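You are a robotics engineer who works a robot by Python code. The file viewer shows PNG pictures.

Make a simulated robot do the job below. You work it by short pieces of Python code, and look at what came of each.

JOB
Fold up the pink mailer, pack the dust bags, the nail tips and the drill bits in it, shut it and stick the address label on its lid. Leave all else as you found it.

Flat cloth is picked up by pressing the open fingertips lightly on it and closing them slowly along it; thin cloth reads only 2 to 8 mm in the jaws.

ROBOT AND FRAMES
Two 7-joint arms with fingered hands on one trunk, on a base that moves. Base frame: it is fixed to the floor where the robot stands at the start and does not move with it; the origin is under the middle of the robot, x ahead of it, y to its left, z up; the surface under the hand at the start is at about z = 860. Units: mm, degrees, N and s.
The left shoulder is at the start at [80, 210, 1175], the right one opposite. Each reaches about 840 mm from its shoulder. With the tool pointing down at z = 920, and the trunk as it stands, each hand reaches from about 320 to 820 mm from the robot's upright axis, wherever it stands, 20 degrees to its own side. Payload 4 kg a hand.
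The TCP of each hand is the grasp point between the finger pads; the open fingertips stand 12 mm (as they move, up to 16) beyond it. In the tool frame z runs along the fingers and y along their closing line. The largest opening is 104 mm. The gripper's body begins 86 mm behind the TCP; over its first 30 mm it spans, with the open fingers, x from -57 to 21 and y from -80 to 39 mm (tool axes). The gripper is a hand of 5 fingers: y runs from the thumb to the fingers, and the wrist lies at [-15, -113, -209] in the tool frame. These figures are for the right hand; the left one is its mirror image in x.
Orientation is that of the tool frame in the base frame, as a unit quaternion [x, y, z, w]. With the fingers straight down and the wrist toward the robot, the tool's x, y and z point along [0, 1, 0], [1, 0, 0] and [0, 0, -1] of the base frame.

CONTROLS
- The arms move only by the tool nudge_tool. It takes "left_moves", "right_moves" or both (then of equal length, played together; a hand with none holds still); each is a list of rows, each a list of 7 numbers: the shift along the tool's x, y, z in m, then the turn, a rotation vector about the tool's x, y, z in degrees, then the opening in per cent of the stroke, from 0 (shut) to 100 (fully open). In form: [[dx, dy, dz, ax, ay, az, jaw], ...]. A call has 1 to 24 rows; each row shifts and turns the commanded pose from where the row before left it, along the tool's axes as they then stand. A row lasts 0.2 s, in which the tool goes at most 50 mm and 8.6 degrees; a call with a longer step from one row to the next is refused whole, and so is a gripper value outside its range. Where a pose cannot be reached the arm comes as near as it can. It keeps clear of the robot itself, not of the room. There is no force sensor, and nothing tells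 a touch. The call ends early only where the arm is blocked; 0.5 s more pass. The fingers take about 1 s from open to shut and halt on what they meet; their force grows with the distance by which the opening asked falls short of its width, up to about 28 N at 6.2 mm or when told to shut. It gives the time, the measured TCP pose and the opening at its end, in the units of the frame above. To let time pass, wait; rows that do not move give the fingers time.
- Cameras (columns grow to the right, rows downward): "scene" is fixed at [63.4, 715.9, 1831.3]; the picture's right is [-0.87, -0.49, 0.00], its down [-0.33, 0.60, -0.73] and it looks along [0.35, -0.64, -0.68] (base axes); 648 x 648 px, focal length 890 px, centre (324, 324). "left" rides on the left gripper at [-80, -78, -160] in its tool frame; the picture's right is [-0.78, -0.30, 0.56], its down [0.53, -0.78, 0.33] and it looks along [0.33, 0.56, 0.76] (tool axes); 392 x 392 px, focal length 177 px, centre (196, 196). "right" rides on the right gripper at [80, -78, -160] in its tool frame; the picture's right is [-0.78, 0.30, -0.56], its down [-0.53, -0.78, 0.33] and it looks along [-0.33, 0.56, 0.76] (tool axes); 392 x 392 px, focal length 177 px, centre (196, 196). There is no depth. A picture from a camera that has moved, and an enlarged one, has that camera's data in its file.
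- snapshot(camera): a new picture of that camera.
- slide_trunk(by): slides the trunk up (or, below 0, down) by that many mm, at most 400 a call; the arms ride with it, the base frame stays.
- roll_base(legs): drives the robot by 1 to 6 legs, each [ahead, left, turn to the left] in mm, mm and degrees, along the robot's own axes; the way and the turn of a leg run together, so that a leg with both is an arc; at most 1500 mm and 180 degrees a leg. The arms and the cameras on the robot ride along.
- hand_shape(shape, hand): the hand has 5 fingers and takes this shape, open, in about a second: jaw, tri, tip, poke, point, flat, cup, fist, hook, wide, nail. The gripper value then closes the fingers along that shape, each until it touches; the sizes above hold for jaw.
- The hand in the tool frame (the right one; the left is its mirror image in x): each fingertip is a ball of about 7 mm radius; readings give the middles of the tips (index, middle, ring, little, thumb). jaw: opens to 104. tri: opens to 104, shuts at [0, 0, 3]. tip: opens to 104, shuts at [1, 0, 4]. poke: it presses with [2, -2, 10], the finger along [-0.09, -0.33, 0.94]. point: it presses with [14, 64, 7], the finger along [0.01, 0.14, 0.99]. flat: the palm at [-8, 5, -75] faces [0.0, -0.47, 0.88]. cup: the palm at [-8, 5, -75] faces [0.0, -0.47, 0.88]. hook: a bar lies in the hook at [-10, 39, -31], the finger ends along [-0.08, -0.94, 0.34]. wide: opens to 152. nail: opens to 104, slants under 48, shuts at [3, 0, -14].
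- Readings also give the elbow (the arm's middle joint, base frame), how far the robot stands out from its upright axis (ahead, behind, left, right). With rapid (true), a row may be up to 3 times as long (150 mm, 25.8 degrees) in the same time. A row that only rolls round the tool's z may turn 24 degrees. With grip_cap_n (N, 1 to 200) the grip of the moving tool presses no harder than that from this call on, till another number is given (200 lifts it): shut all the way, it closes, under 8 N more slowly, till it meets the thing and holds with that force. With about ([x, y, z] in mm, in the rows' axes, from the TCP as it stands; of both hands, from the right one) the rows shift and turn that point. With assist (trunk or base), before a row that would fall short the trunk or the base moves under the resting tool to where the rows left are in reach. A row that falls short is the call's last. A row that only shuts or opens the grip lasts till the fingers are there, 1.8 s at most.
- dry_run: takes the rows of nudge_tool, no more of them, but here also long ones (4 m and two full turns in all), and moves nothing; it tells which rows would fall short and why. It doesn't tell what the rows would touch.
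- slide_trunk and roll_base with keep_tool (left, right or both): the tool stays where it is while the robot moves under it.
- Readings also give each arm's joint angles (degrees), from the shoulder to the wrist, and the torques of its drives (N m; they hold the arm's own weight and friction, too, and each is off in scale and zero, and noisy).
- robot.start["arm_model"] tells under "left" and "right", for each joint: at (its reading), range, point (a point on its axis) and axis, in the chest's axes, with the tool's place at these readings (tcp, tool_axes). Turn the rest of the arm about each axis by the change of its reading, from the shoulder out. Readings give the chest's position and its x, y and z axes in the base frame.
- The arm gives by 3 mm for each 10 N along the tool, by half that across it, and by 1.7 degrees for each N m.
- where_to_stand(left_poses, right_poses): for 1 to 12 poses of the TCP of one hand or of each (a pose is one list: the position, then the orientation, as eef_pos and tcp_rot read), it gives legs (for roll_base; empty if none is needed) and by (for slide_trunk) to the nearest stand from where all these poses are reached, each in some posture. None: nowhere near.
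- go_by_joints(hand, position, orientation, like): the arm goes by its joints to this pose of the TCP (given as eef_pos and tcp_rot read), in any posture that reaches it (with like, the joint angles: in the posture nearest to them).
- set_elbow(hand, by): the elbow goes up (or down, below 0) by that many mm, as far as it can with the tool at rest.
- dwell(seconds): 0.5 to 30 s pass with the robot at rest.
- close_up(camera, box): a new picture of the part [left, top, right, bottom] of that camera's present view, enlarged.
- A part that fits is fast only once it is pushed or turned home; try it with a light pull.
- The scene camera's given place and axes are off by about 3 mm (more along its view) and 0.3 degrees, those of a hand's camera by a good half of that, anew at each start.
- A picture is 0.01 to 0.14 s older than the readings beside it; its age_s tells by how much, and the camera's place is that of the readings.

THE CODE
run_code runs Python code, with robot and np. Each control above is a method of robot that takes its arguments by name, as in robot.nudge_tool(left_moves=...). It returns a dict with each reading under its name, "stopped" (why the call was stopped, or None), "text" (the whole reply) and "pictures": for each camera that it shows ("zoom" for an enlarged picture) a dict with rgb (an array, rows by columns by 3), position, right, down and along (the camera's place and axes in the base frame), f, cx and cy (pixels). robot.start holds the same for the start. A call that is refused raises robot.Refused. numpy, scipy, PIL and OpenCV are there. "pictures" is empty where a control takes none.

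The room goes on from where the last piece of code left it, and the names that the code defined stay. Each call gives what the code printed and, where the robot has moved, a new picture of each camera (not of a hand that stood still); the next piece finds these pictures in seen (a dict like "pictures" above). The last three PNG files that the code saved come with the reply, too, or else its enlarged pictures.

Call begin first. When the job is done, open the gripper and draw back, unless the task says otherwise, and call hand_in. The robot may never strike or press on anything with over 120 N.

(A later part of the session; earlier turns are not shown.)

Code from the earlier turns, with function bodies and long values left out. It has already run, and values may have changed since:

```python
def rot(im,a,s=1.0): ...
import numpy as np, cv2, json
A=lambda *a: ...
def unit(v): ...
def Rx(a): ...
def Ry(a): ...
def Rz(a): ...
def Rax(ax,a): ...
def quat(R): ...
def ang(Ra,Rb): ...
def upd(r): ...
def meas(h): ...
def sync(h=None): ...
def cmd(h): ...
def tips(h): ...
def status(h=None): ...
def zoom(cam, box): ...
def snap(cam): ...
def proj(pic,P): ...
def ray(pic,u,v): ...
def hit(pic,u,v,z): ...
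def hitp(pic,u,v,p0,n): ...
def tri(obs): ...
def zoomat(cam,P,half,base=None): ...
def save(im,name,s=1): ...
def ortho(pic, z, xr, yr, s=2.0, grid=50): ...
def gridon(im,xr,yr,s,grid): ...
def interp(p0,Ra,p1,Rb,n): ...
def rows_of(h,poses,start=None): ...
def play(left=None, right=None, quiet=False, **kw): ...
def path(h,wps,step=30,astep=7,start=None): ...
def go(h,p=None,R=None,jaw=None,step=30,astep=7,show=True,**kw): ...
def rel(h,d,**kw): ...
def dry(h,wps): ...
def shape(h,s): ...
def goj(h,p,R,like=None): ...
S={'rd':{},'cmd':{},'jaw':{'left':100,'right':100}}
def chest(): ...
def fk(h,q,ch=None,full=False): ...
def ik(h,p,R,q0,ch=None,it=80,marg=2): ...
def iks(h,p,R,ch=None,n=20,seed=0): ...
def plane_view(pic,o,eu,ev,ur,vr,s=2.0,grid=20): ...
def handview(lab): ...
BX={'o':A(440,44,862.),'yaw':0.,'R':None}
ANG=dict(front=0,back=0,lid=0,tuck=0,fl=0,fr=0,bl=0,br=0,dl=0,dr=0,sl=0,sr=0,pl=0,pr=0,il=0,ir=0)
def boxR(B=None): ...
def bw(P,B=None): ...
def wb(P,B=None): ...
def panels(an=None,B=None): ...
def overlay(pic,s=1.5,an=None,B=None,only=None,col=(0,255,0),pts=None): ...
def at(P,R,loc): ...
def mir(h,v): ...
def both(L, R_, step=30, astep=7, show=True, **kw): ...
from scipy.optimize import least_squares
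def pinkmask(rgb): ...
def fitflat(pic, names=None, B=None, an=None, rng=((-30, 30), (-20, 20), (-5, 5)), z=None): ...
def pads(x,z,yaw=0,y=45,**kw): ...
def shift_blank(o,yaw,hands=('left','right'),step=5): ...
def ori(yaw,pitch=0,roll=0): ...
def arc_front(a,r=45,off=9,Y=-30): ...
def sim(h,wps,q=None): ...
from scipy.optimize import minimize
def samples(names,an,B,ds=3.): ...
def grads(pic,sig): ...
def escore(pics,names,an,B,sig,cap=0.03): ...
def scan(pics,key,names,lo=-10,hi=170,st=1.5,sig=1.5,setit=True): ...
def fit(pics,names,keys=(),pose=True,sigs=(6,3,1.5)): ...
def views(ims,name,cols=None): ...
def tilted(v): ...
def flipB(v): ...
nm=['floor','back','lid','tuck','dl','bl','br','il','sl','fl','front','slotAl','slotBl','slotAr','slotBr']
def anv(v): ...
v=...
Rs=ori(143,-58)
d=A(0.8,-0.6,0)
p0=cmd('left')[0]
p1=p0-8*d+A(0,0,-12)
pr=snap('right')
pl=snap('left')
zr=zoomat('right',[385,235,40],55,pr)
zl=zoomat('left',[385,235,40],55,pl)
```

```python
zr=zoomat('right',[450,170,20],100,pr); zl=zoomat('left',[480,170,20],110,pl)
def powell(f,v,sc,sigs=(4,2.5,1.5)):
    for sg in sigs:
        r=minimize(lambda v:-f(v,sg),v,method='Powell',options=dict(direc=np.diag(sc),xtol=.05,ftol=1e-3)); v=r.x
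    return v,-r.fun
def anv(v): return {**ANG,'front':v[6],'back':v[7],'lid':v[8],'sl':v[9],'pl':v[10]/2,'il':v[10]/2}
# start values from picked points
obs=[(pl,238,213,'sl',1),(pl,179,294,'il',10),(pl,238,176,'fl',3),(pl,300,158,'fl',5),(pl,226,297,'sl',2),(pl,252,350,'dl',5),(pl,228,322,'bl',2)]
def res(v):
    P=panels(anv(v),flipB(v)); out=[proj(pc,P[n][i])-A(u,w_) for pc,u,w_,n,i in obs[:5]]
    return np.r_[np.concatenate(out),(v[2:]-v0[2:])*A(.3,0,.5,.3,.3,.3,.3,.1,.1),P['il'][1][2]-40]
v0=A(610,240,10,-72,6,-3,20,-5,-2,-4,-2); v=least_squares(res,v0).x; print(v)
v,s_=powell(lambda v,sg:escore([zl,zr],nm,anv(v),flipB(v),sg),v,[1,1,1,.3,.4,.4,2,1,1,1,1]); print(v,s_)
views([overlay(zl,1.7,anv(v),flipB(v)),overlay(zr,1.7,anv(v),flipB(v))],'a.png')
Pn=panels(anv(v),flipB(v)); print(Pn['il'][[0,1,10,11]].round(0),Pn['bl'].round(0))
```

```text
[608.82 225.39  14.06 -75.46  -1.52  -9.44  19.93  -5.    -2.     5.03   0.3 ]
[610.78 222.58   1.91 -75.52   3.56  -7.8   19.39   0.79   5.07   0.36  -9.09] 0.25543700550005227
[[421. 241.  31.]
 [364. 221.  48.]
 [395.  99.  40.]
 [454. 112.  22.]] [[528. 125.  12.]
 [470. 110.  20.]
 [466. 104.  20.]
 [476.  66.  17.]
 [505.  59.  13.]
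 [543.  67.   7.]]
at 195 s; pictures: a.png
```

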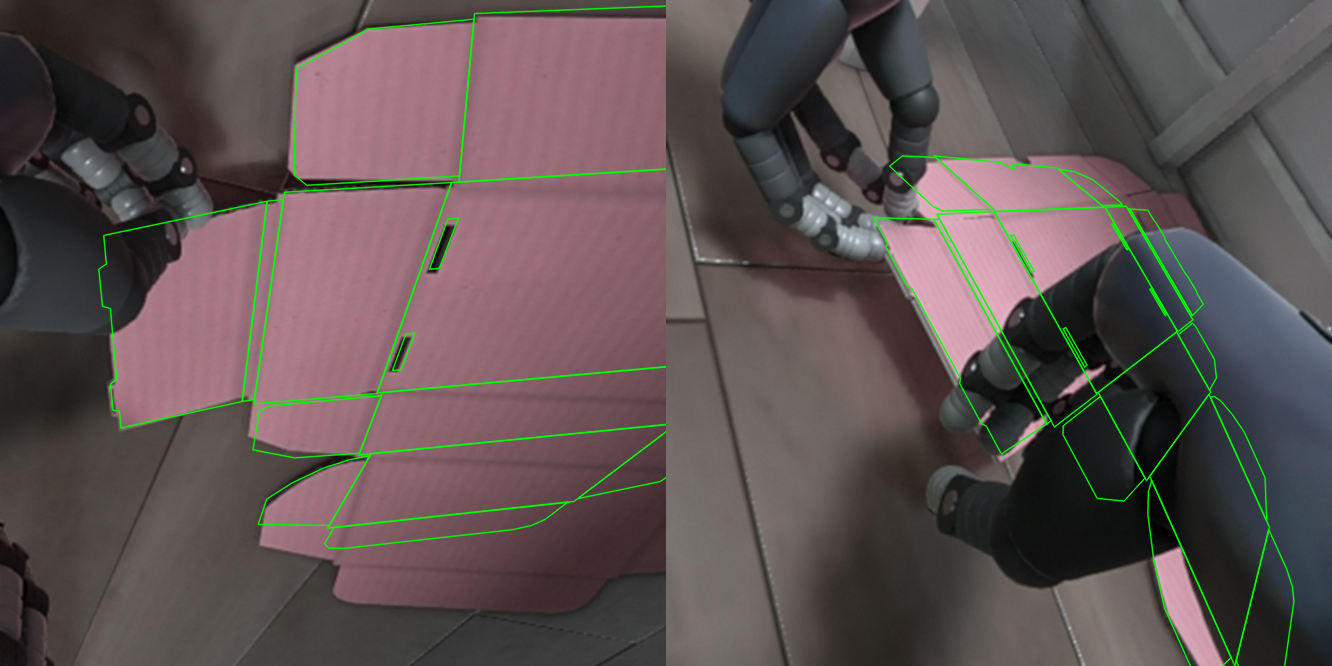

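```python
go('right',[330,-20,180],ori(30,-10),60,show=False)
r=upd(robot.roll_base(legs=[[60,35,0]],keep_tool='both')); print(r['stopped'],S['rd']['robot x, y, heading']); status()
Rs2=ori(205,-65); d2=A(np.cos(np.radians(25)),np.sin(np.radians(25)),0); E=A(387,130,0)
pA=E-25*d2+A(0,0,110); pB=E+52*d2+A(0,0,51)
for m,q,e in iks('right',pB,Rs2,n=40)[:10]: print(round(m),q.round(0),e.round(0))
w=[([330,-20,180],ori(-50,-30)),([340,20,170],ori(-110,-50)),(pA,Rs2),(pB,Rs2)]
sim('right',w); print(dry('right',w))
```

```text
None [-124.2, 178.3, 0.5]
left pos [387.9 229.9  48.4] err [5.5 0.7 1.4] aerr [0.  0.4 0.3] open 3.8 jaw q [9.2, 17.9, -40.9, 55.2, 17.9, -49.0, 165.7] elb [26.9, 414.9, 343.4]
right pos [334.3 -15.3 184.7] err [4.3 4.7 4.7] aerr [ 0.5 -0.   0.4] open 61.8 jaw q [59.0, 65.4, -115.8, 91.1, 53.4, -40.6, 19.2] elb [84.4, -275.4, 521.2]
31 [-51.  50. 116.  45. -36. -27. 114.] [ 87. 164. 448.]
24 [-52.  31.  69.  45. -16. -36. 148.] [ 28.  97. 373.]
21 [  12.   34.  -80.   45.   26.  -33. -151.] [114. -83. 386.]
20 [-47.  54. 127.  45. -40. -24. 105.] [110. 166. 468.]
17 [-46.  55. 130.  45. -41. -23. 102.] [117. 165. 474.]
17 [  11.   32.  -75.   45.   23.  -33. -155.] [104. -78. 379.]
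17 [  11.   32.  -74.   45.   23.  -34. -155.] [104. -78. 379.]
14 [   3.   56. -133.   45. -136.   19.   73.] [211. -55. 480.]
13 [-44.  25.  46.  45.  -9. -37. 159.] [ 25.  61. 357.]
11 [-44.  58. 136.  45. -43. -21.  96.] [132. 161. 486.]
sim right [ 105.  -24. -101.   52.  -12.  -39.  154.] worst 108.4 elbow [-36.  88. 359.] wrist [229. 133. 223.]
every row is in reach
right fingertips at the last pose, as now bent (base frame): [[429.0, 147.0, 20.0], [421.0, 162.0, 20.0], [411.0, 176.0, 22.0], [394.0, 184.0, 25.0], [455.0, 166.0, 92.0]]
at 199 s; pictures: scene, right
```

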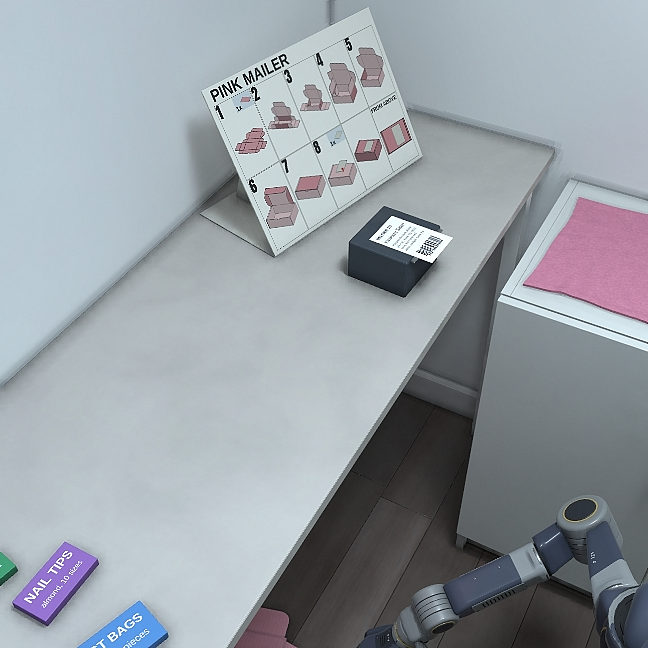

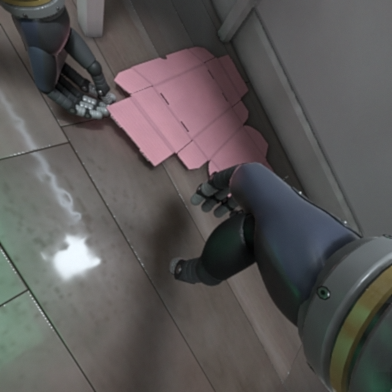

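```python
Rs2=ori(196,-65); d2=A(np.cos(np.radians(16)),np.sin(np.radians(16)),0); E=A(388,128,0)
pA=E+5*d2+A(0,0,120); pA2=E-10*d2+A(0,0,53); pB=E+50*d2+A(0,0,51)
w=[([330,0,190],ori(100,-30)),([350,50,170],ori(160,-50)),(pA,Rs2),(pA2,Rs2)]
sim('right',w[:2]);sim('right',w); t_=dry('right',w); print(t_)
if t_.startswith('every row'):
    play(right=path('right',w[:3])); status('right')
    pr=snap('right'); pl=snap('left')
    zr=zoomat('right',[400,150,30],80,pr); zl=zoomat('left',[400,150,30],80,pl)
    views([overlay(zl,1.5,anv(v),flipB(v),pts=tips('right')),overlay(zr,1.5,anv(v),flipB(v),pts=tips('left'))],'a.png')
```

```text
sim right [  17.   79. -132.   84.   64.  -50.  -74.] worst 0.0 elbow [ 234. -129.  590.] wrist [273.  94. 391.]
sim right [   7.   58. -140.   60.   23.  -30.  -74.] worst 0.0 elbow [214. -72. 490.] wrist [238. 101. 244.]
every row is in reach
right fingertips at the last pose, as now bent (base frame): [[372.0, 121.0, 22.0], [367.0, 138.0, 22.0], [359.0, 153.0, 24.0], [343.0, 163.0, 27.0], [400.0, 135.0, 93.0]]
right pos [396.3 133.6 125.5] err [3.5 4.2 5.5] aerr [ 0.4 -0.3  0.6] open 61.8 jaw q [16.4, 63.0, -128.5, 73.2, 29.0, -39.7, -92.3] elb [213.0, -122.9, 509.1]
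at 206 s; pictures: scene, right, a.png
```

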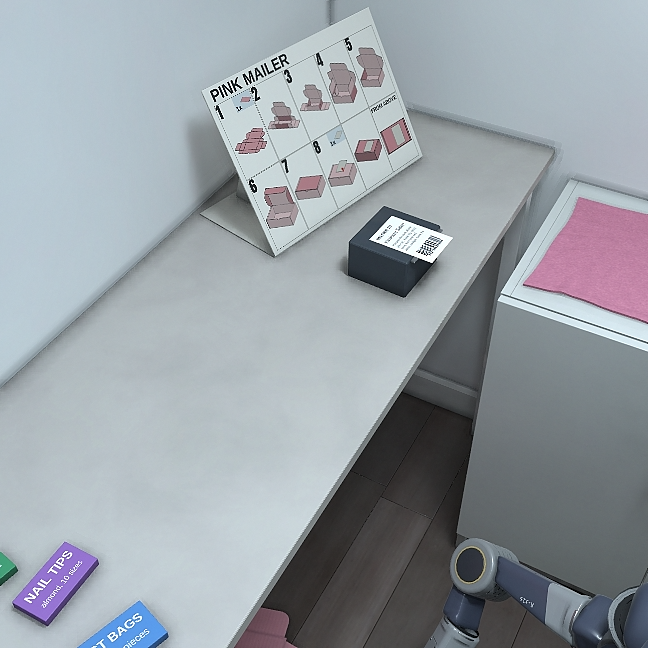

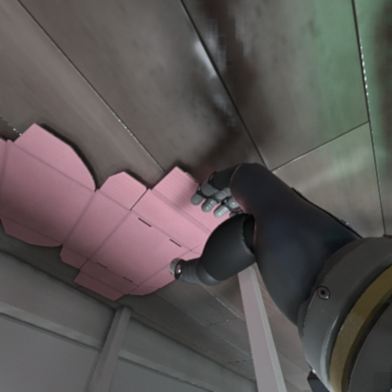

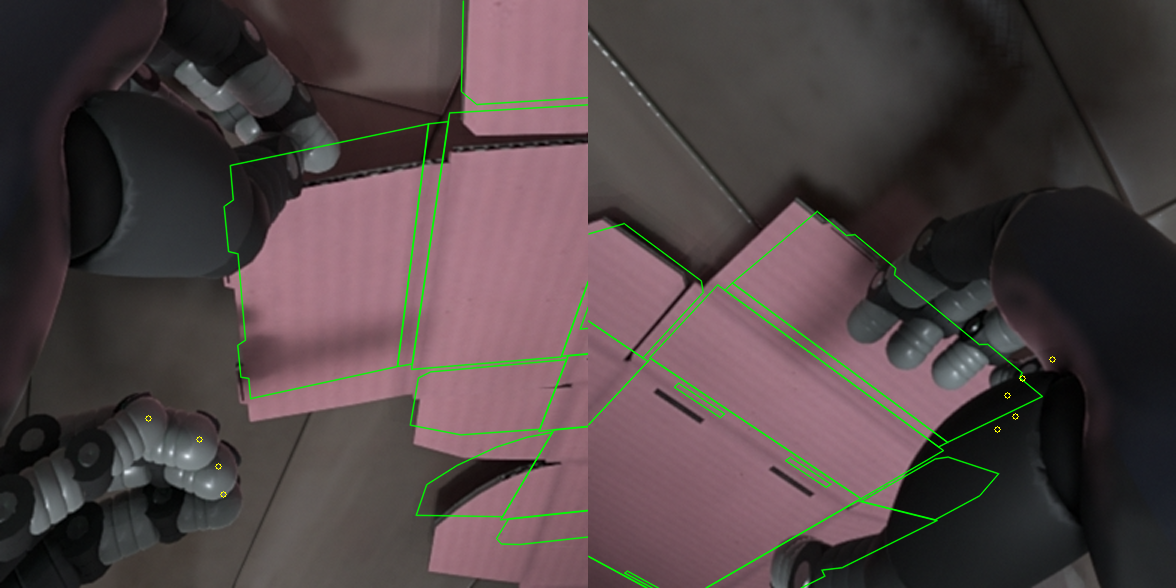

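```python
print(tri([(zl,250/1.5,421/1.5),(zr,209/1.5,204/1.5)]),tri([(zl,414/1.5,394/1.5),(zr,114/1.5,286/1.5)]))
print(hit(zl,225/1.5,280/1.5,40),hit(zl,448/1.5,163/1.5,25))
zr=zoom('right',[150,130,260,240]); save(overlay(zr,1.5,only=[],pts=tips('left')),'a.png')
```

```text
(array([397.53,  90.73,  44.71]), [0.42201521235444495, 0.4220152123543833]) (array([463.4 , 104.06,  27.59]), [0.22531890398160087, 0.2253189039816454])
[372.08 162.78  40.  ] [434.65 223.4   25.  ]
at 206 s; pictures: a.png
```

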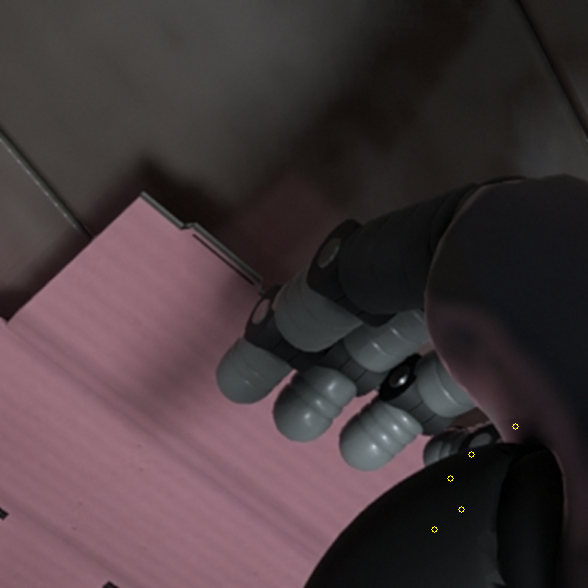

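```python
off=A(3.5,4.2,4.5); E=A(389,124,0)
pA2=E-12*d2+A(0,0,54)-off; pB=E+46*d2+A(0,0,54)-off
go('right',E-12*d2+A(0,0,110)-off,step=15,show=False); go('right',pA2,step=10); print(tips('right').round(0))
go('right',pB,step=6); print(tips('right').round(0))
zr1=zoom('right',[130,120,280,270])
p1=E+42*d2+A(0,0,42)-off
play(right=[(pB+(p1-pB)*t,Rs2,60*(1-t)) for t in np.linspace(0,1,11)[1:]]+[(p1,Rs2,0)]*3); status('right'); print(S['rd']['right_fingertips'])
zr=zoom('right',[130,120,280,270]); zl=zoomat('left',[410,140,30],60)
views([overlay(z,1.2,only=[]) for z in (zr1,zr,zl)],'a.png')
```

```text
right pos [377.6 121.3  54.4] err [3.6 4.8 4.9] aerr [ 0.4 -0.3  0.4] open 61.8 jaw q [15.7, 52.4, -130.0, 61.7, 19.1, -33.8, -88.0] elb [191.8, -112.1, 460.0]
[[368. 112.  18.]
 [363. 129.  18.]
 [355. 144.  20.]
 [339. 155.  23.]
 [397. 127.  89.]]
right pos [433.4 137.9  54.9] err [3.7 5.4 5.4] aerr [ 0.3 -0.3  0.4] open 61.8 jaw q [6.9, 53.5, -124.4, 47.9, 34.8, -27.2, -101.6] elb [201.6, -75.2, 465.6]
[[424. 128.  18.]
 [419. 145.  19.]
 [411. 160.  20.]
 [394. 171.  24.]
 [452. 143.  90.]]
right pos [429.8 135.9  42.5] err [3.9 4.5 5. ] aerr [ 0.3 -0.3  0.7] open 0.0 jaw q [6.1, 51.6, -124.2, 45.5, 33.2, -26.1, -100.7] elb [196.4, -71.0, 459.0]
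[[6.0, 5.5, 3.7], [-12.7, 3.8, 2.2], [-26.8, 2.3, -0.5], [-43.4, 2.7, -12.0], [0.5, -7.0, 1.6]]
at 214 s; pictures: scene, right, left, a.png
```

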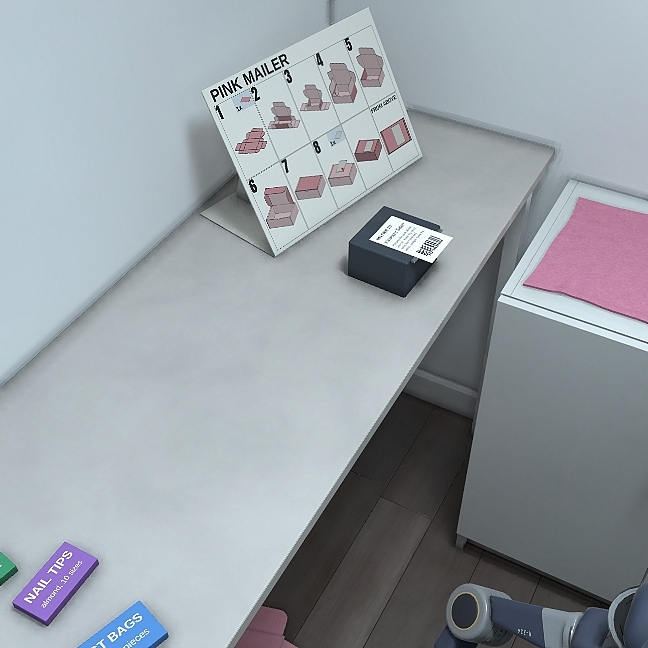

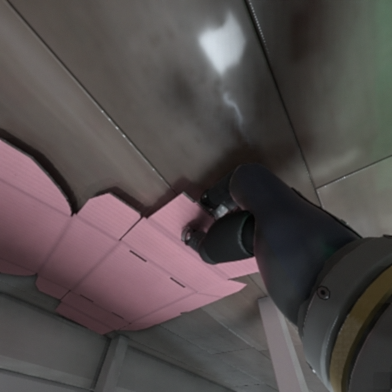

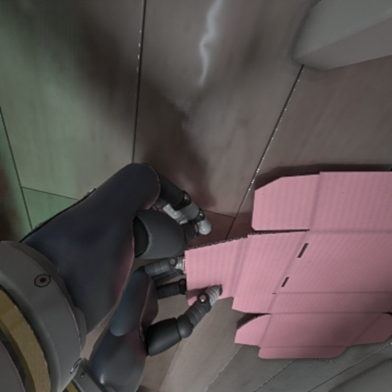

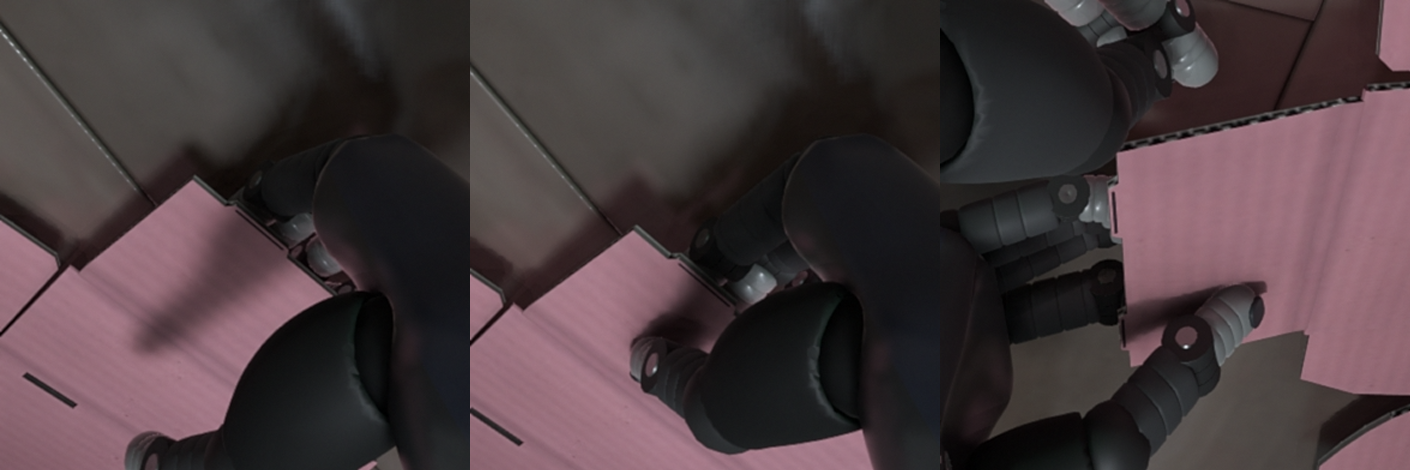

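```python
p0=cmd('left')[0]
play(left=path('left',[(p0+A(-25,45,10),Rs,0),([310,340,170],ori(110,-45),30),([260,400,230],ori(30,-20),50),([240,480,300],ori(-40,0),60)])); status('left')
go('right',cmd('right')[0]+A(-20,-35,25),ori(192,-58),step=6,astep=3)
r=upd(robot.roll_base(legs=[[-120,-20,0]])); sync(); print(r['stopped'],S['rd']['robot x, y, heading']); status('right'); print(S['rd']['right_fingertips'])
```

```text
left pos [245.  481.  301.8] err [5.  1.  1.8] aerr [-0.  -0.   0.3] open 61.1 jaw q [69.1, 12.1, -33.6, 111.9, 44.4, -105.2, -57.0] elb [-42.7, 434.3, 338.4]
right pos [408.3 100.   67. ] err [2.4 3.6 4.5] aerr [ 0.3 -0.1  0.7] open 0.0 jaw q [14.8, 57.6, -126.3, 58.3, 45.1, -33.9, -108.3] elb [203.9, -110.0, 484.2]
None [-244.7, 157.7, 0.8]
right pos [290.8  80.7  69. ] err [0. 0. 0.] aerr [0. 0. 0.] open 0.0 jaw q [14.7, 57.6, -126.3, 58.2, 45.2, -33.9, -108.2] elb [83.8, -131.5, 484.9]
[[5.7, 4.6, 3.9], [-12.3, 3.9, 3.0], [-28.1, 1.6, 1.9], [-44.0, 0.4, -12.8], [0.9, -6.2, 1.4]]
at 224 s; pictures: scene, right, left
```

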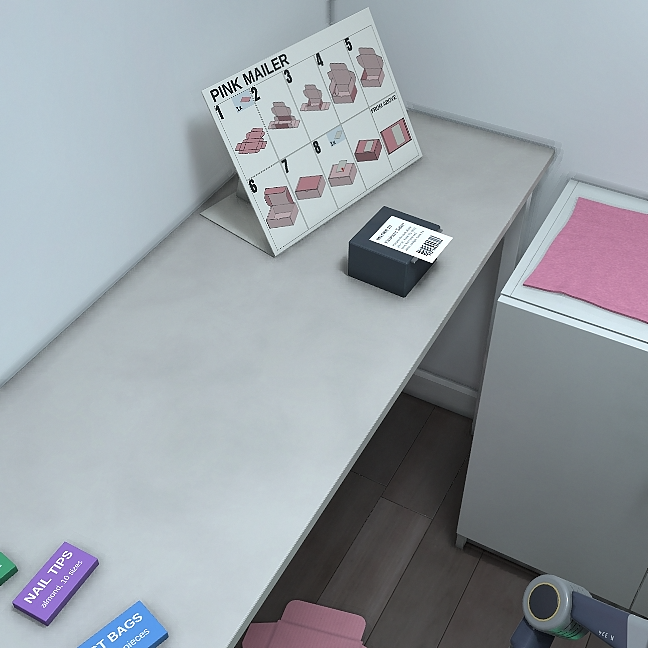

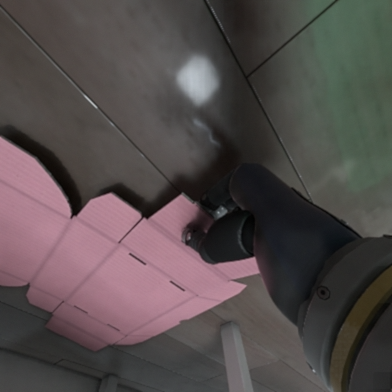

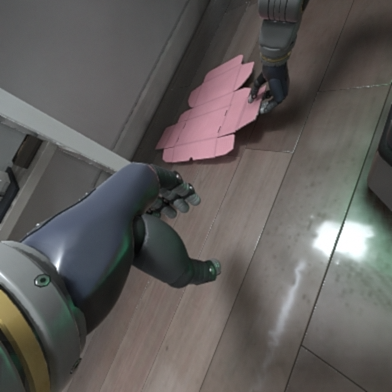

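```python
r=upd(robot.roll_base(legs=[[-250,-20,0]])); sync(); print(r['stopped'],S['rd']['robot x, y, heading'])
go('right',cmd('right')[0]+A(0,-20,120),ori(190,-50),step=12,astep=3)
r=upd(robot.slide_trunk(by=120)); sync()
go('right',cmd('right')[0]+A(-40,-20,110),ori(188,-22),step=12,astep=3); print(S['rd']['right_fingertips'])
```

```text
None [-486.7, 135.2, 1.1]
right pos [ 45.   40.3 185.9] err [ 0.3  0.8 -1.3] aerr [ 0.2 -0.1  0.1] open 0.0 jaw q [22.4, 75.2, -121.1, 78.0, 66.1, -49.9, -118.2] elb [-142.3, -199.7, 566.7]
right pos [  2.1  20.1 417.6] err [-1.8  1.8  1.7] aerr [-0.  -0.3  0.3] open 0.0 jaw q [21.9, 87.0, -107.2, 73.0, 102.3, -83.5, -138.2] elb [-132.4, -200.1, 746.1]
[[4.7, 5.4, 5.1], [-11.1, 3.1, 3.5], [-27.7, 1.0, 1.3], [-42.2, -0.1, -13.0], [0.3, -8.3, 2.1]]
at 233 s; pictures: scene, right, left
```

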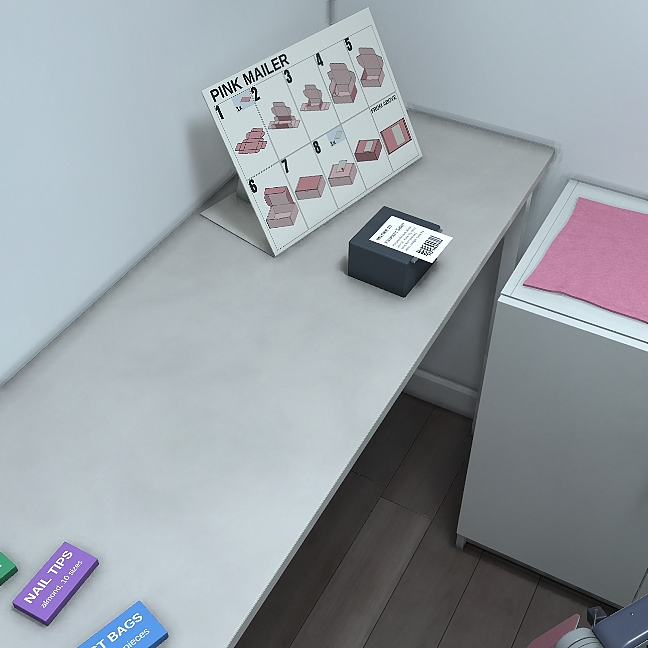

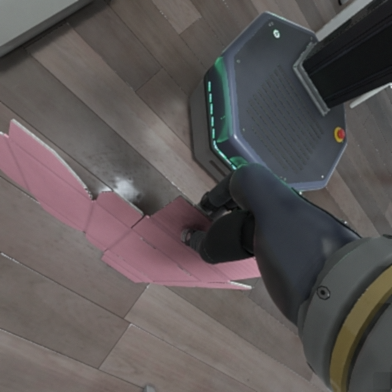

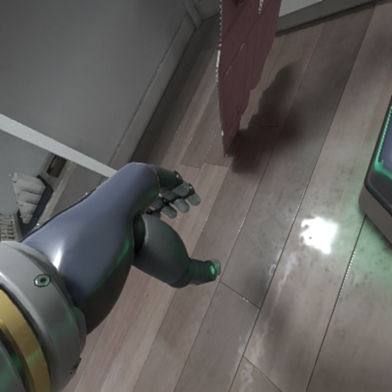

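```python
upd(robot.slide_trunk(by=400)); r=upd(robot.slide_trunk(by=200)); sync(); print(S['rd']['chest position']); status()
w=[([30,-20,1040],ori(140,-15)),([50,-40,1080],ori(90,-5)),([50,-50,1130],ori(40,5)),([30,-50,1180],ori(0,15))]
sim('right',w); t_=dry('right',w); print(t_)
if t_.startswith('every row'):
    play(right=path('right',w,step=15,astep=4)); status('right'); print(S['rd']['right_fingertips'])
    go('left',[-80,470,1120],ori(-70,20))
```

```text
[-486.9, 136.1, 1354.7]
left pos [-120.5  437.8 1021.9] err [0. 0. 0.] aerr [0. 0. 0.] open 61.1 jaw q [69.2, 12.0, -33.7, 111.7, 44.4, -105.3, -57.3] elb [-409.0, 392.2, 1059.9]
right pos [   5.6   19.7 1016.2] err [0. 0. 0.] aerr [0. 0. 0.] open 0.0 jaw q [21.6, 87.4, -107.8, 72.9, 103.1, -83.0, -138.3] elb [-135.8, -198.1, 1345.4]
sim right [  56.  112. -105.  118.   45.  -51.   90.] worst 0.2 elbow [-264. -308. 1474.] wrist [-134.  -65. 1353.]
every row is in reach
right fingertips at the last pose, as now bent (base frame): [[33.0, -43.0, 1178.0], [32.0, -59.0, 1179.0], [30.0, -76.0, 1181.0], [25.0, -91.0, 1194.0], [21.0, -48.0, 1176.0]]
right pos [  30.1  -47.3 1181.5] err [0.1 2.7 1.5] aerr [-0.  -0.  -0.3] open 0.0 jaw q [46.2, 49.5, -59.9, 118.9, 21.7, -91.0, 36.3] elb [-264.6, -244.6, 1152.8]
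[[5.7, 3.8, 3.9], [-10.1, 2.9, 4.4], [-26.8, 0.9, 0.2], [-41.7, -1.3, -13.3], [0.9, -8.0, 3.3]]
left pos [ -79.5  471.5 1121.6] err [0.5 1.5 1.6] aerr [-0.   0.1 -0.1] open 61.2 jaw q [69.9, 43.0, -37.3, 84.0, 90.6, -110.7, -70.0] elb [-359.7, 531.3, 1126.9]
at 257 s; pictures: scene, right, left
```

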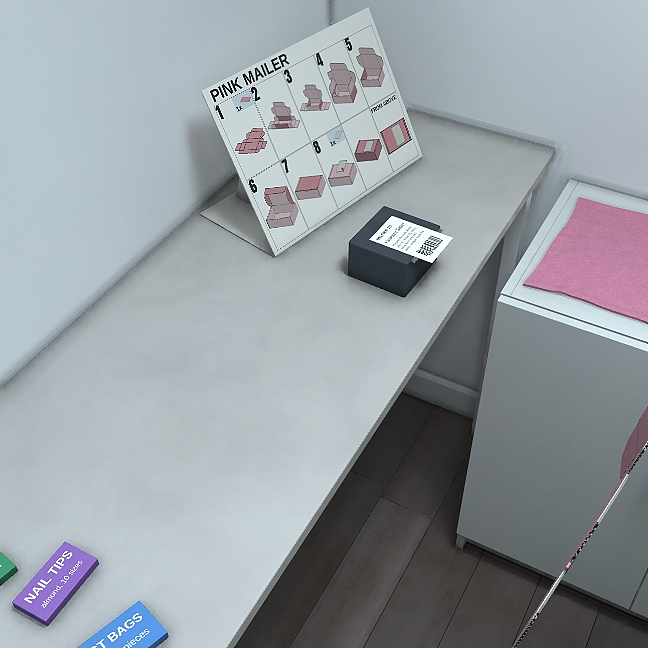

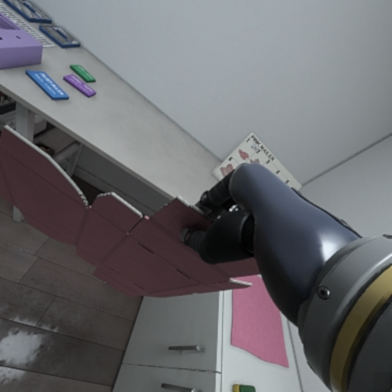

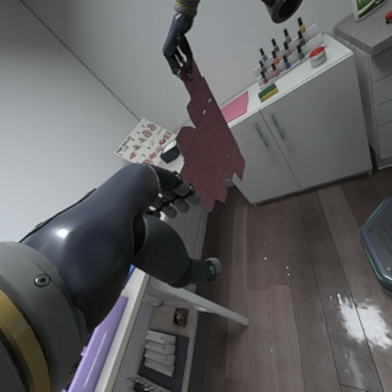

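```python
w=[([50,-30,1270],ori(0,45)),([70,-30,1290],ori(0,80))]
t_=dry('right',w); print(t_)
play(right=path('right',w,step=15,astep=3)); status('right'); print(S['rd']['right_fingertips'])
go('left',[-40,470,1150],ori(-65,25))
def heldB(h,g,an):
    # g: pinch X, pinch Y, twist(deg), tilt ; pose of the floor from the held left inner panel
    p,R=meas(h); Ri=R@np.array([[1,0,0],[0,0,1],[0,-1,0.]])@Rz(g[2])@Rx(g[3])
    Rs_=Rx(an['sl']); Rp_=Rx(an['sl']+an['pl']); Rin=Rx(an['sl']+an['pl']+an['il'])
    q=A(0,108.5,0)+Rs_@A(0,66,0)+Rp_@A(0,6.5,0)+Rin@A(g[0],g[1]-181,0)
    RB=Ri@Rin.T; return dict(o=p+R@A(0,-2,3)-RB@q,yaw=0,R=RB)
pr=snap('right'); pl=snap('left'); sc=snap('scene')
def anv(v): return {**ANG,'front':20,'sl':v[4],'pl':v[5],'il':v[5],'sr':v[6]}
nm=['floor','back','lid','tuck','dl','dr','bl','br','il','sl','ir','fl','fr','front']
best=max([(escore([pl,pr,sc],nm,anv(u),heldB('right',u,anv(u)),3),u.tolist()) for u in [A(28,203,tw,0,-s*.6,-s,-2) for tw in (-15,-10,-5,0,5) for s in range(0,30,3)]]); print(best)
v,s_=powell(lambda v,sg:escore([pl,pr,sc],nm,anv(v),heldB('right',v,anv(v)),sg),A(best[1]),[1,1,.5,.5,1,1,1],sigs=(3,1.5)); print(v,s_)
Bh=heldB('right',v,anv(v)); Pn=panels(anv(v),Bh); print(Pn['ir'][[1,10]].round(0),Pn['dr'].round(0),Pn['tuck'][[2,5]].round(0))
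views([overlay(pl,1.4,anv(v),Bh),overlay(pr,1.4,anv(v),Bh),overlay(sc,.85,anv(v),Bh)],'a.png')
```

```text
every row is in reach
right fingertips at the last pose, as now bent (base frame): [[73.0, -23.0, 1295.0], [73.0, -39.0, 1294.0], [68.0, -56.0, 1292.0], [55.0, -71.0, 1293.0], [70.0, -28.0, 1283.0]]
right pos [  68.9  -27.9 1290.4] err [-1.1  2.1  0.4] aerr [0.  0.1 0. ] open 0.0 jaw q [55.0, 6.7, -64.5, 115.7, -79.6, -11.9, 80.3] elb [-406.2, -104.4, 1056.3]
[[5.7, 3.8, 3.9], [-9.8, 3.0, 2.9], [-27.9, 0.9, -0.8], [-41.7, -1.3, -13.3], [0.9, -8.0, 3.3]]
left pos [ -40.9  472.8 1150.6] err [-0.9  2.8  0.6] aerr [ 0.1 -0.1 -0.3] open 61.2 jaw q [70.4, 49.3, -42.7, 79.7, 98.5, -100.6, -66.8] elb [-357.3, 556.9, 1147.6]
(np.float64(0.3436572105662467), [28.0, 203.0, -10.0, 0.0, -9.0, -15.0, -2.0])
[ 26.53 204.52  -7.91  -0.36  -8.62 -15.05 -15.29] 0.28995105785053527
[[ 340. -164.  959.]
 [ 357.  -38.  956.]] [[ 301.   48. 1084.]
 [ 309.   49. 1075.]
 [ 319.   57. 1064.]
 [ 333.   75. 1051.]
 [ 345.   97. 1040.]
 [ 351.  147. 1039.]
 [ 317.  173. 1081.]] [[ 318.  232. 1087.]
 [ 204.  251. 1218.]]
at 264 s; pictures: scene, right, left, a.png
```

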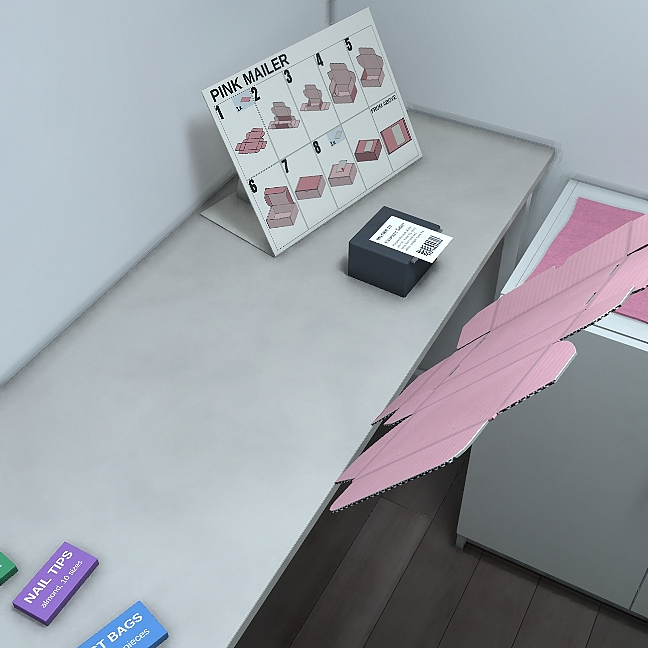

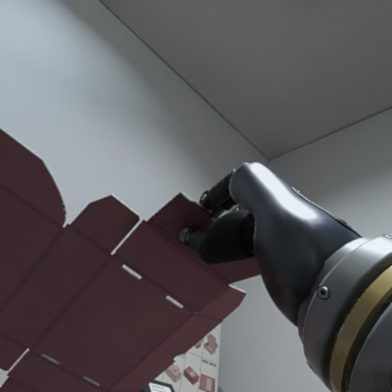

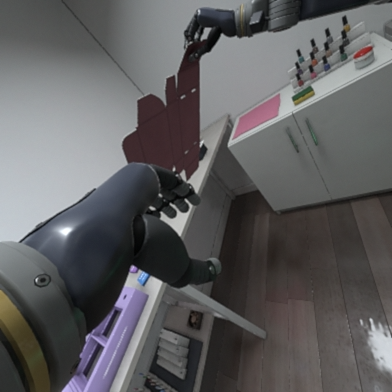

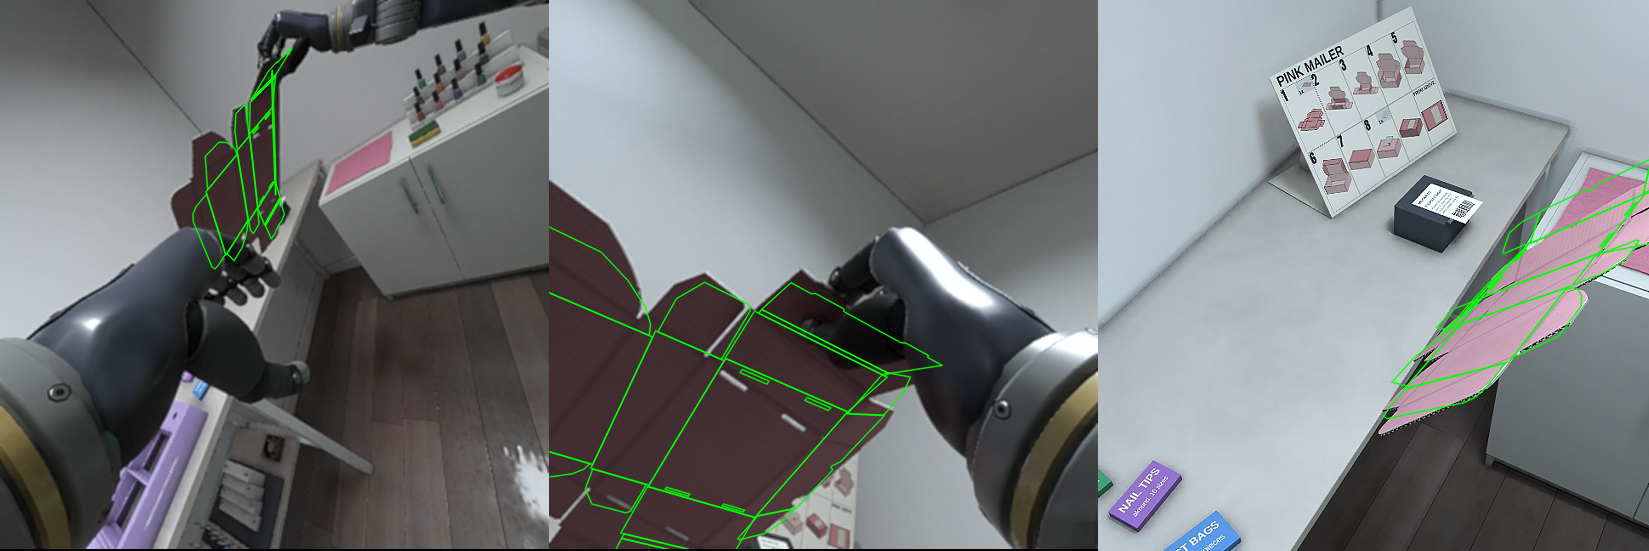

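```python
def freeB(v): return dict(o=A(v[:3]),yaw=0,R=Rz(v[3])@Rx(v[4])@Ry(v[5]))
def pfit(obs,v0,mkB,mkA,prior):
    def res(v):
        P=panels(mkA(v),mkB(v)); out=[proj(pc,P[n].mean(0) if i is None else P[n][i])-A(u,w_) for pc,u,w_,n,i in obs]
        return np.r_[np.concatenate(out),(v-v0)*A(prior)]
    r=least_squares(res,v0); print(r.x,'rms',np.sqrt(np.mean(r.fun[:2*len(obs)]**2)).round(2)); return r.x
obs=[(pr,132,271,'slotAl',None),(pr,175,302,'slotBl',None),(pr,50,358,'slotAr',None),(pr,91,381,'slotBr',None),(pr,181,193,'il',10),(pr,143,218,'sl',2),(pr,110,195,'bl',2),(pr,246,292,'fl',2),(sc,335,483,'dr',5),(sc,576,347,'dl',5)]
mkA=lambda v:{**ANG,'front':20,'sl':v[6],'pl':v[7],'il':v[7],'sr':v[8],'back':v[9],'lid':v[9]/2}
v=pfit(obs[:9],A(250,-70,1150,85,45,0,-8,-12,-2,-3),freeB,mkA,[0,0,0,0,0,0,.1,.1,.5,.3])
Bh=freeB(v); Pn=panels(mkA(v),Bh); print(Pn['ir'][[1,10]].round(0),Pn['dr'][[4,5]].round(0),Pn['tuck'][[2,5]].round(0),Pn['il'][[1,10]].round(0),Pn['fr'][[3]].round(0))
views([overlay(pl,1.4,mkA(v),Bh),overlay(pr,1.4,mkA(v),Bh),overlay(sc,.85,mkA(v),Bh)],'a.png')
```

```text
[ 182.17  -29.03 1147.66   94.15   45.31   -9.27   -6.21  -15.79   -2.      6.86] rms 6.97
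[[347. -79. 964.]
 [353.  47. 978.]] [[ 311.  168. 1073.]
 [ 320.  216. 1084.]] [[ 286.  288. 1151.]
 [ 164.  279. 1274.]] [[ -16.  -98. 1270.]
 [ -11.   28. 1285.]] [[ 309. -135. 1024.]]
at 264 s; pictures: a.png
```

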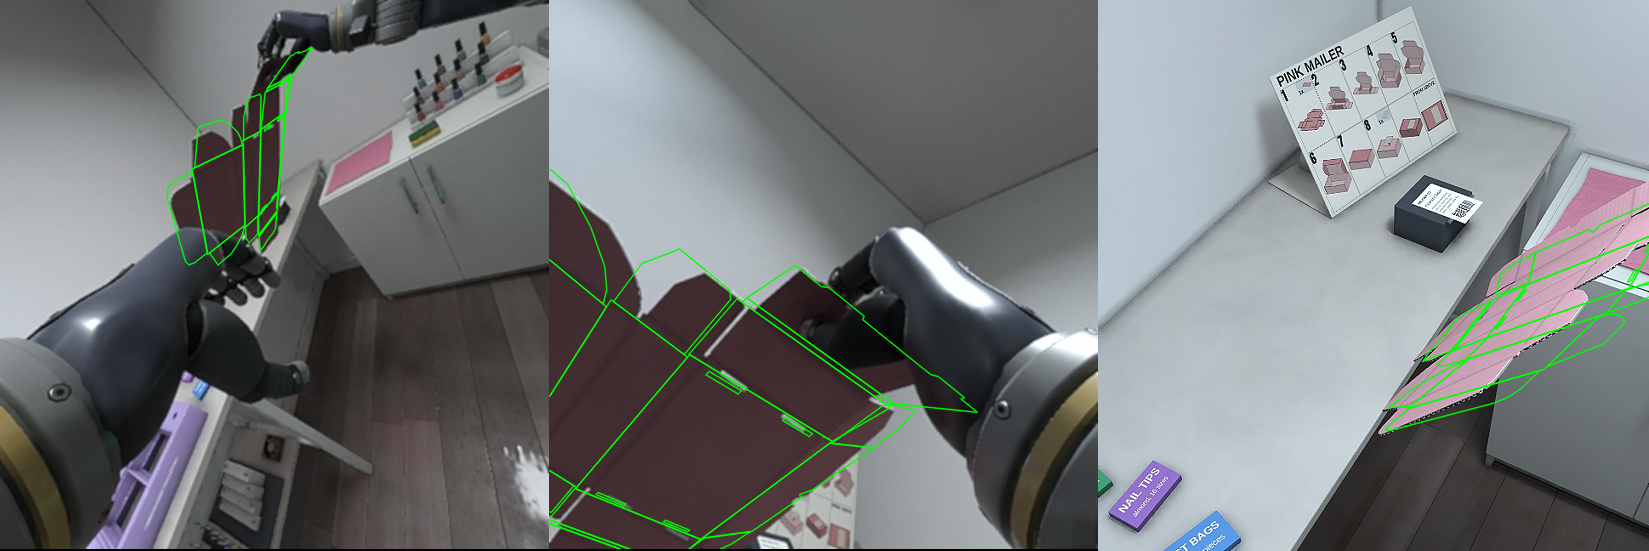

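```python
r=upd(robot.roll_base(legs=[[175,-30,-1]])); sync(); print(r['stopped'],S['rd']['robot x, y, heading']); status('right')
go('right',[275,-25,1270],ori(0,80),step=10)
r=upd(robot.slide_trunk(by=-150)); sync(); status('right'); print(S['rd']['right_fingertips'])
```

```text
None [-314.9, 105.8, -0.2]
right pos [ 243.   -66.  1291.5] err [0. 0. 0.] aerr [0. 0. 0.] open 0.0 jaw q [55.0, 6.8, -64.6, 115.9, -78.9, -12.1, 79.6] elb [-235.6, -136.2, 1056.8]
right pos [ 274.6  -25.3 1268.9] err [-0.4 -0.3 -1.1] aerr [-0.4 -0.2  0.1] open 0.0 jaw q [43.8, 15.8, -65.3, 105.9, -92.5, -24.4, 96.5] elb [-195.9, -169.7, 1063.6]
right pos [ 273.4  -25.8 1119.1] err [0. 0. 0.] aerr [0. 0. 0.] open 0.0 jaw q [43.8, 15.7, -65.1, 105.8, -92.6, -24.3, 96.8] elb [-197.6, -167.1, 917.9]
[[6.3, 3.5, 4.2], [-9.8, 3.0, 2.9], [-27.4, 0.6, 1.2], [-41.7, -1.3, -13.3], [0.7, -8.5, 2.8]]
at 270 s; pictures: scene, right, left
```

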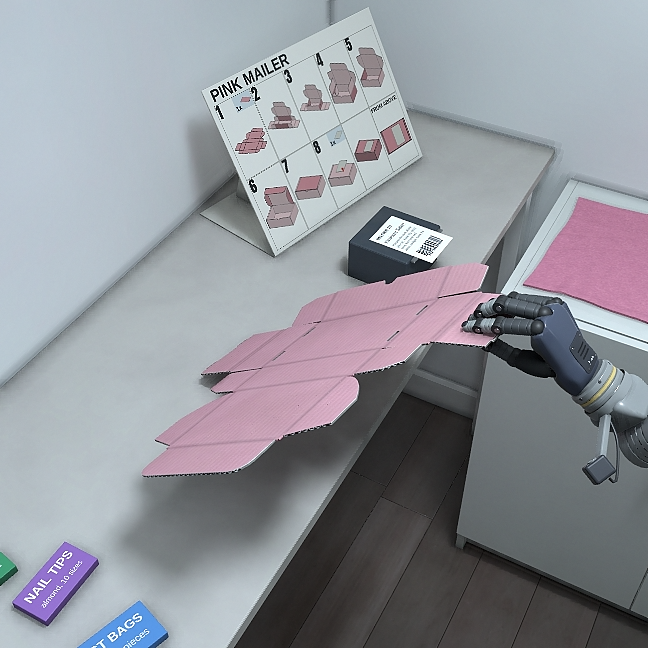

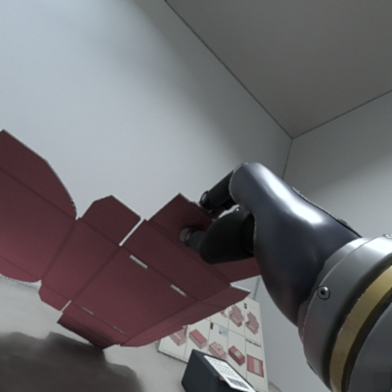

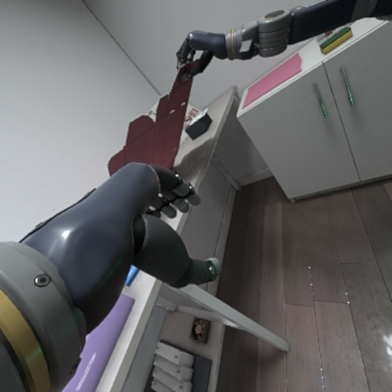

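```python
w=[([280,-25,1000],ori(0,78)),([283,-25,900],ori(0,74))]
print(dry('right',w+[([283,-25,872],ori(0,74))]))
play(right=path('right',w,step=10,astep=3)); status('right')
z1=zoom('scene',[100,250,480,630]); save(z1,'a.png',1.3)
```

```text
every row is in reach
right fingertips at the last pose, as now bent (base frame): [[289.0, -19.0, 875.0], [288.0, -35.0, 874.0], [285.0, -53.0, 872.0], [271.0, -67.0, 875.0], [285.0, -24.0, 864.0]]
right pos [284.3 -26.  901.1] err [ 1.3 -1.   1.1] aerr [-0.3 -0.2 -0. ] open 0.0 jaw q [56.3, 16.6, -89.9, 72.6, -125.5, -47.0, 141.4] elb [-204.3, -187.2, 916.2]
at 275 s; pictures: scene, right, a.png
```

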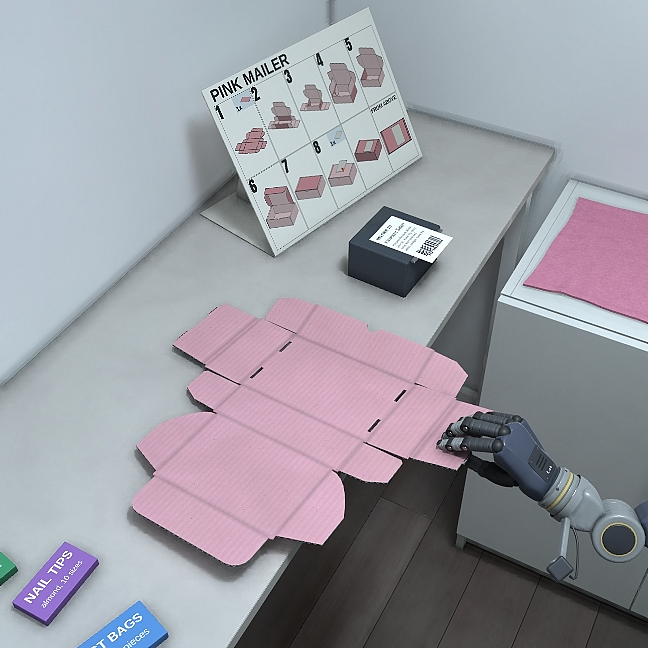

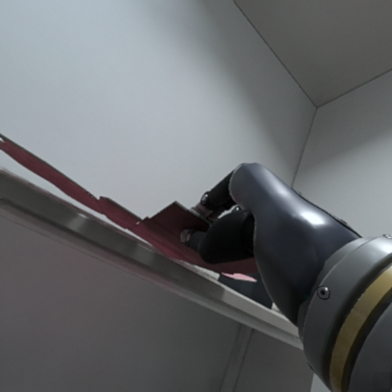

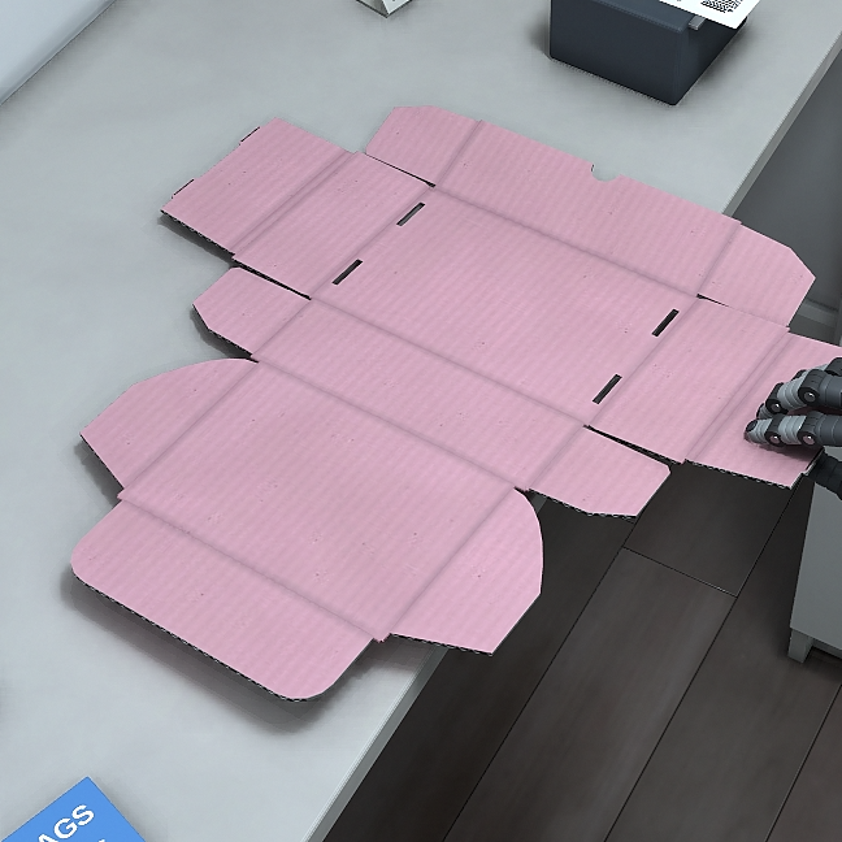

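```python
go('right',[283,-25,872],ori(0,78),step=6,astep=2)
z1=zoom('scene',[100,250,480,630])
BX.update(o=A(488,-55,862),yaw=86,R=None)
for k in ANG: ANG[k]=0
ANG['front']=20
print(fitflat(z1,names=['lid','tuck','dl','dr','br','bl','ir','sr']))
v,s_=fitflat(z1,names=['lid','tuck','dl','dr','br','bl','ir','sr']); BX.update(o=A(v[0],v[1],862),yaw=v[2])
fit([z1],['floor','back','lid','tuck','dl','dr','br','bl','ir','sr','slotAl','slotBl','slotAr','slotBr'],sigs=(3,1.5))
scan([z1],'front',['front','fl','fr'],hi=50)
save(overlay(z1,1.2),'a.png')
```

```text
right pos [283.6 -27.2 872.9] err [ 0.6 -2.2  0.9] aerr [-0.1 -0.   0.1] open 0.0 jaw q [46.1, 19.5, -87.0, 61.0, -125.9, -59.2, 148.0] elb [-177.5, -186.3, 921.2]
(array([498.53, -72.19,  85.58]), 0.23623397946357727)
fit [496.4 -71.  862. ] 85.6 {} 0.67
front [(17.0, 0.76)]
at 277 s; pictures: scene, right, a.png
```

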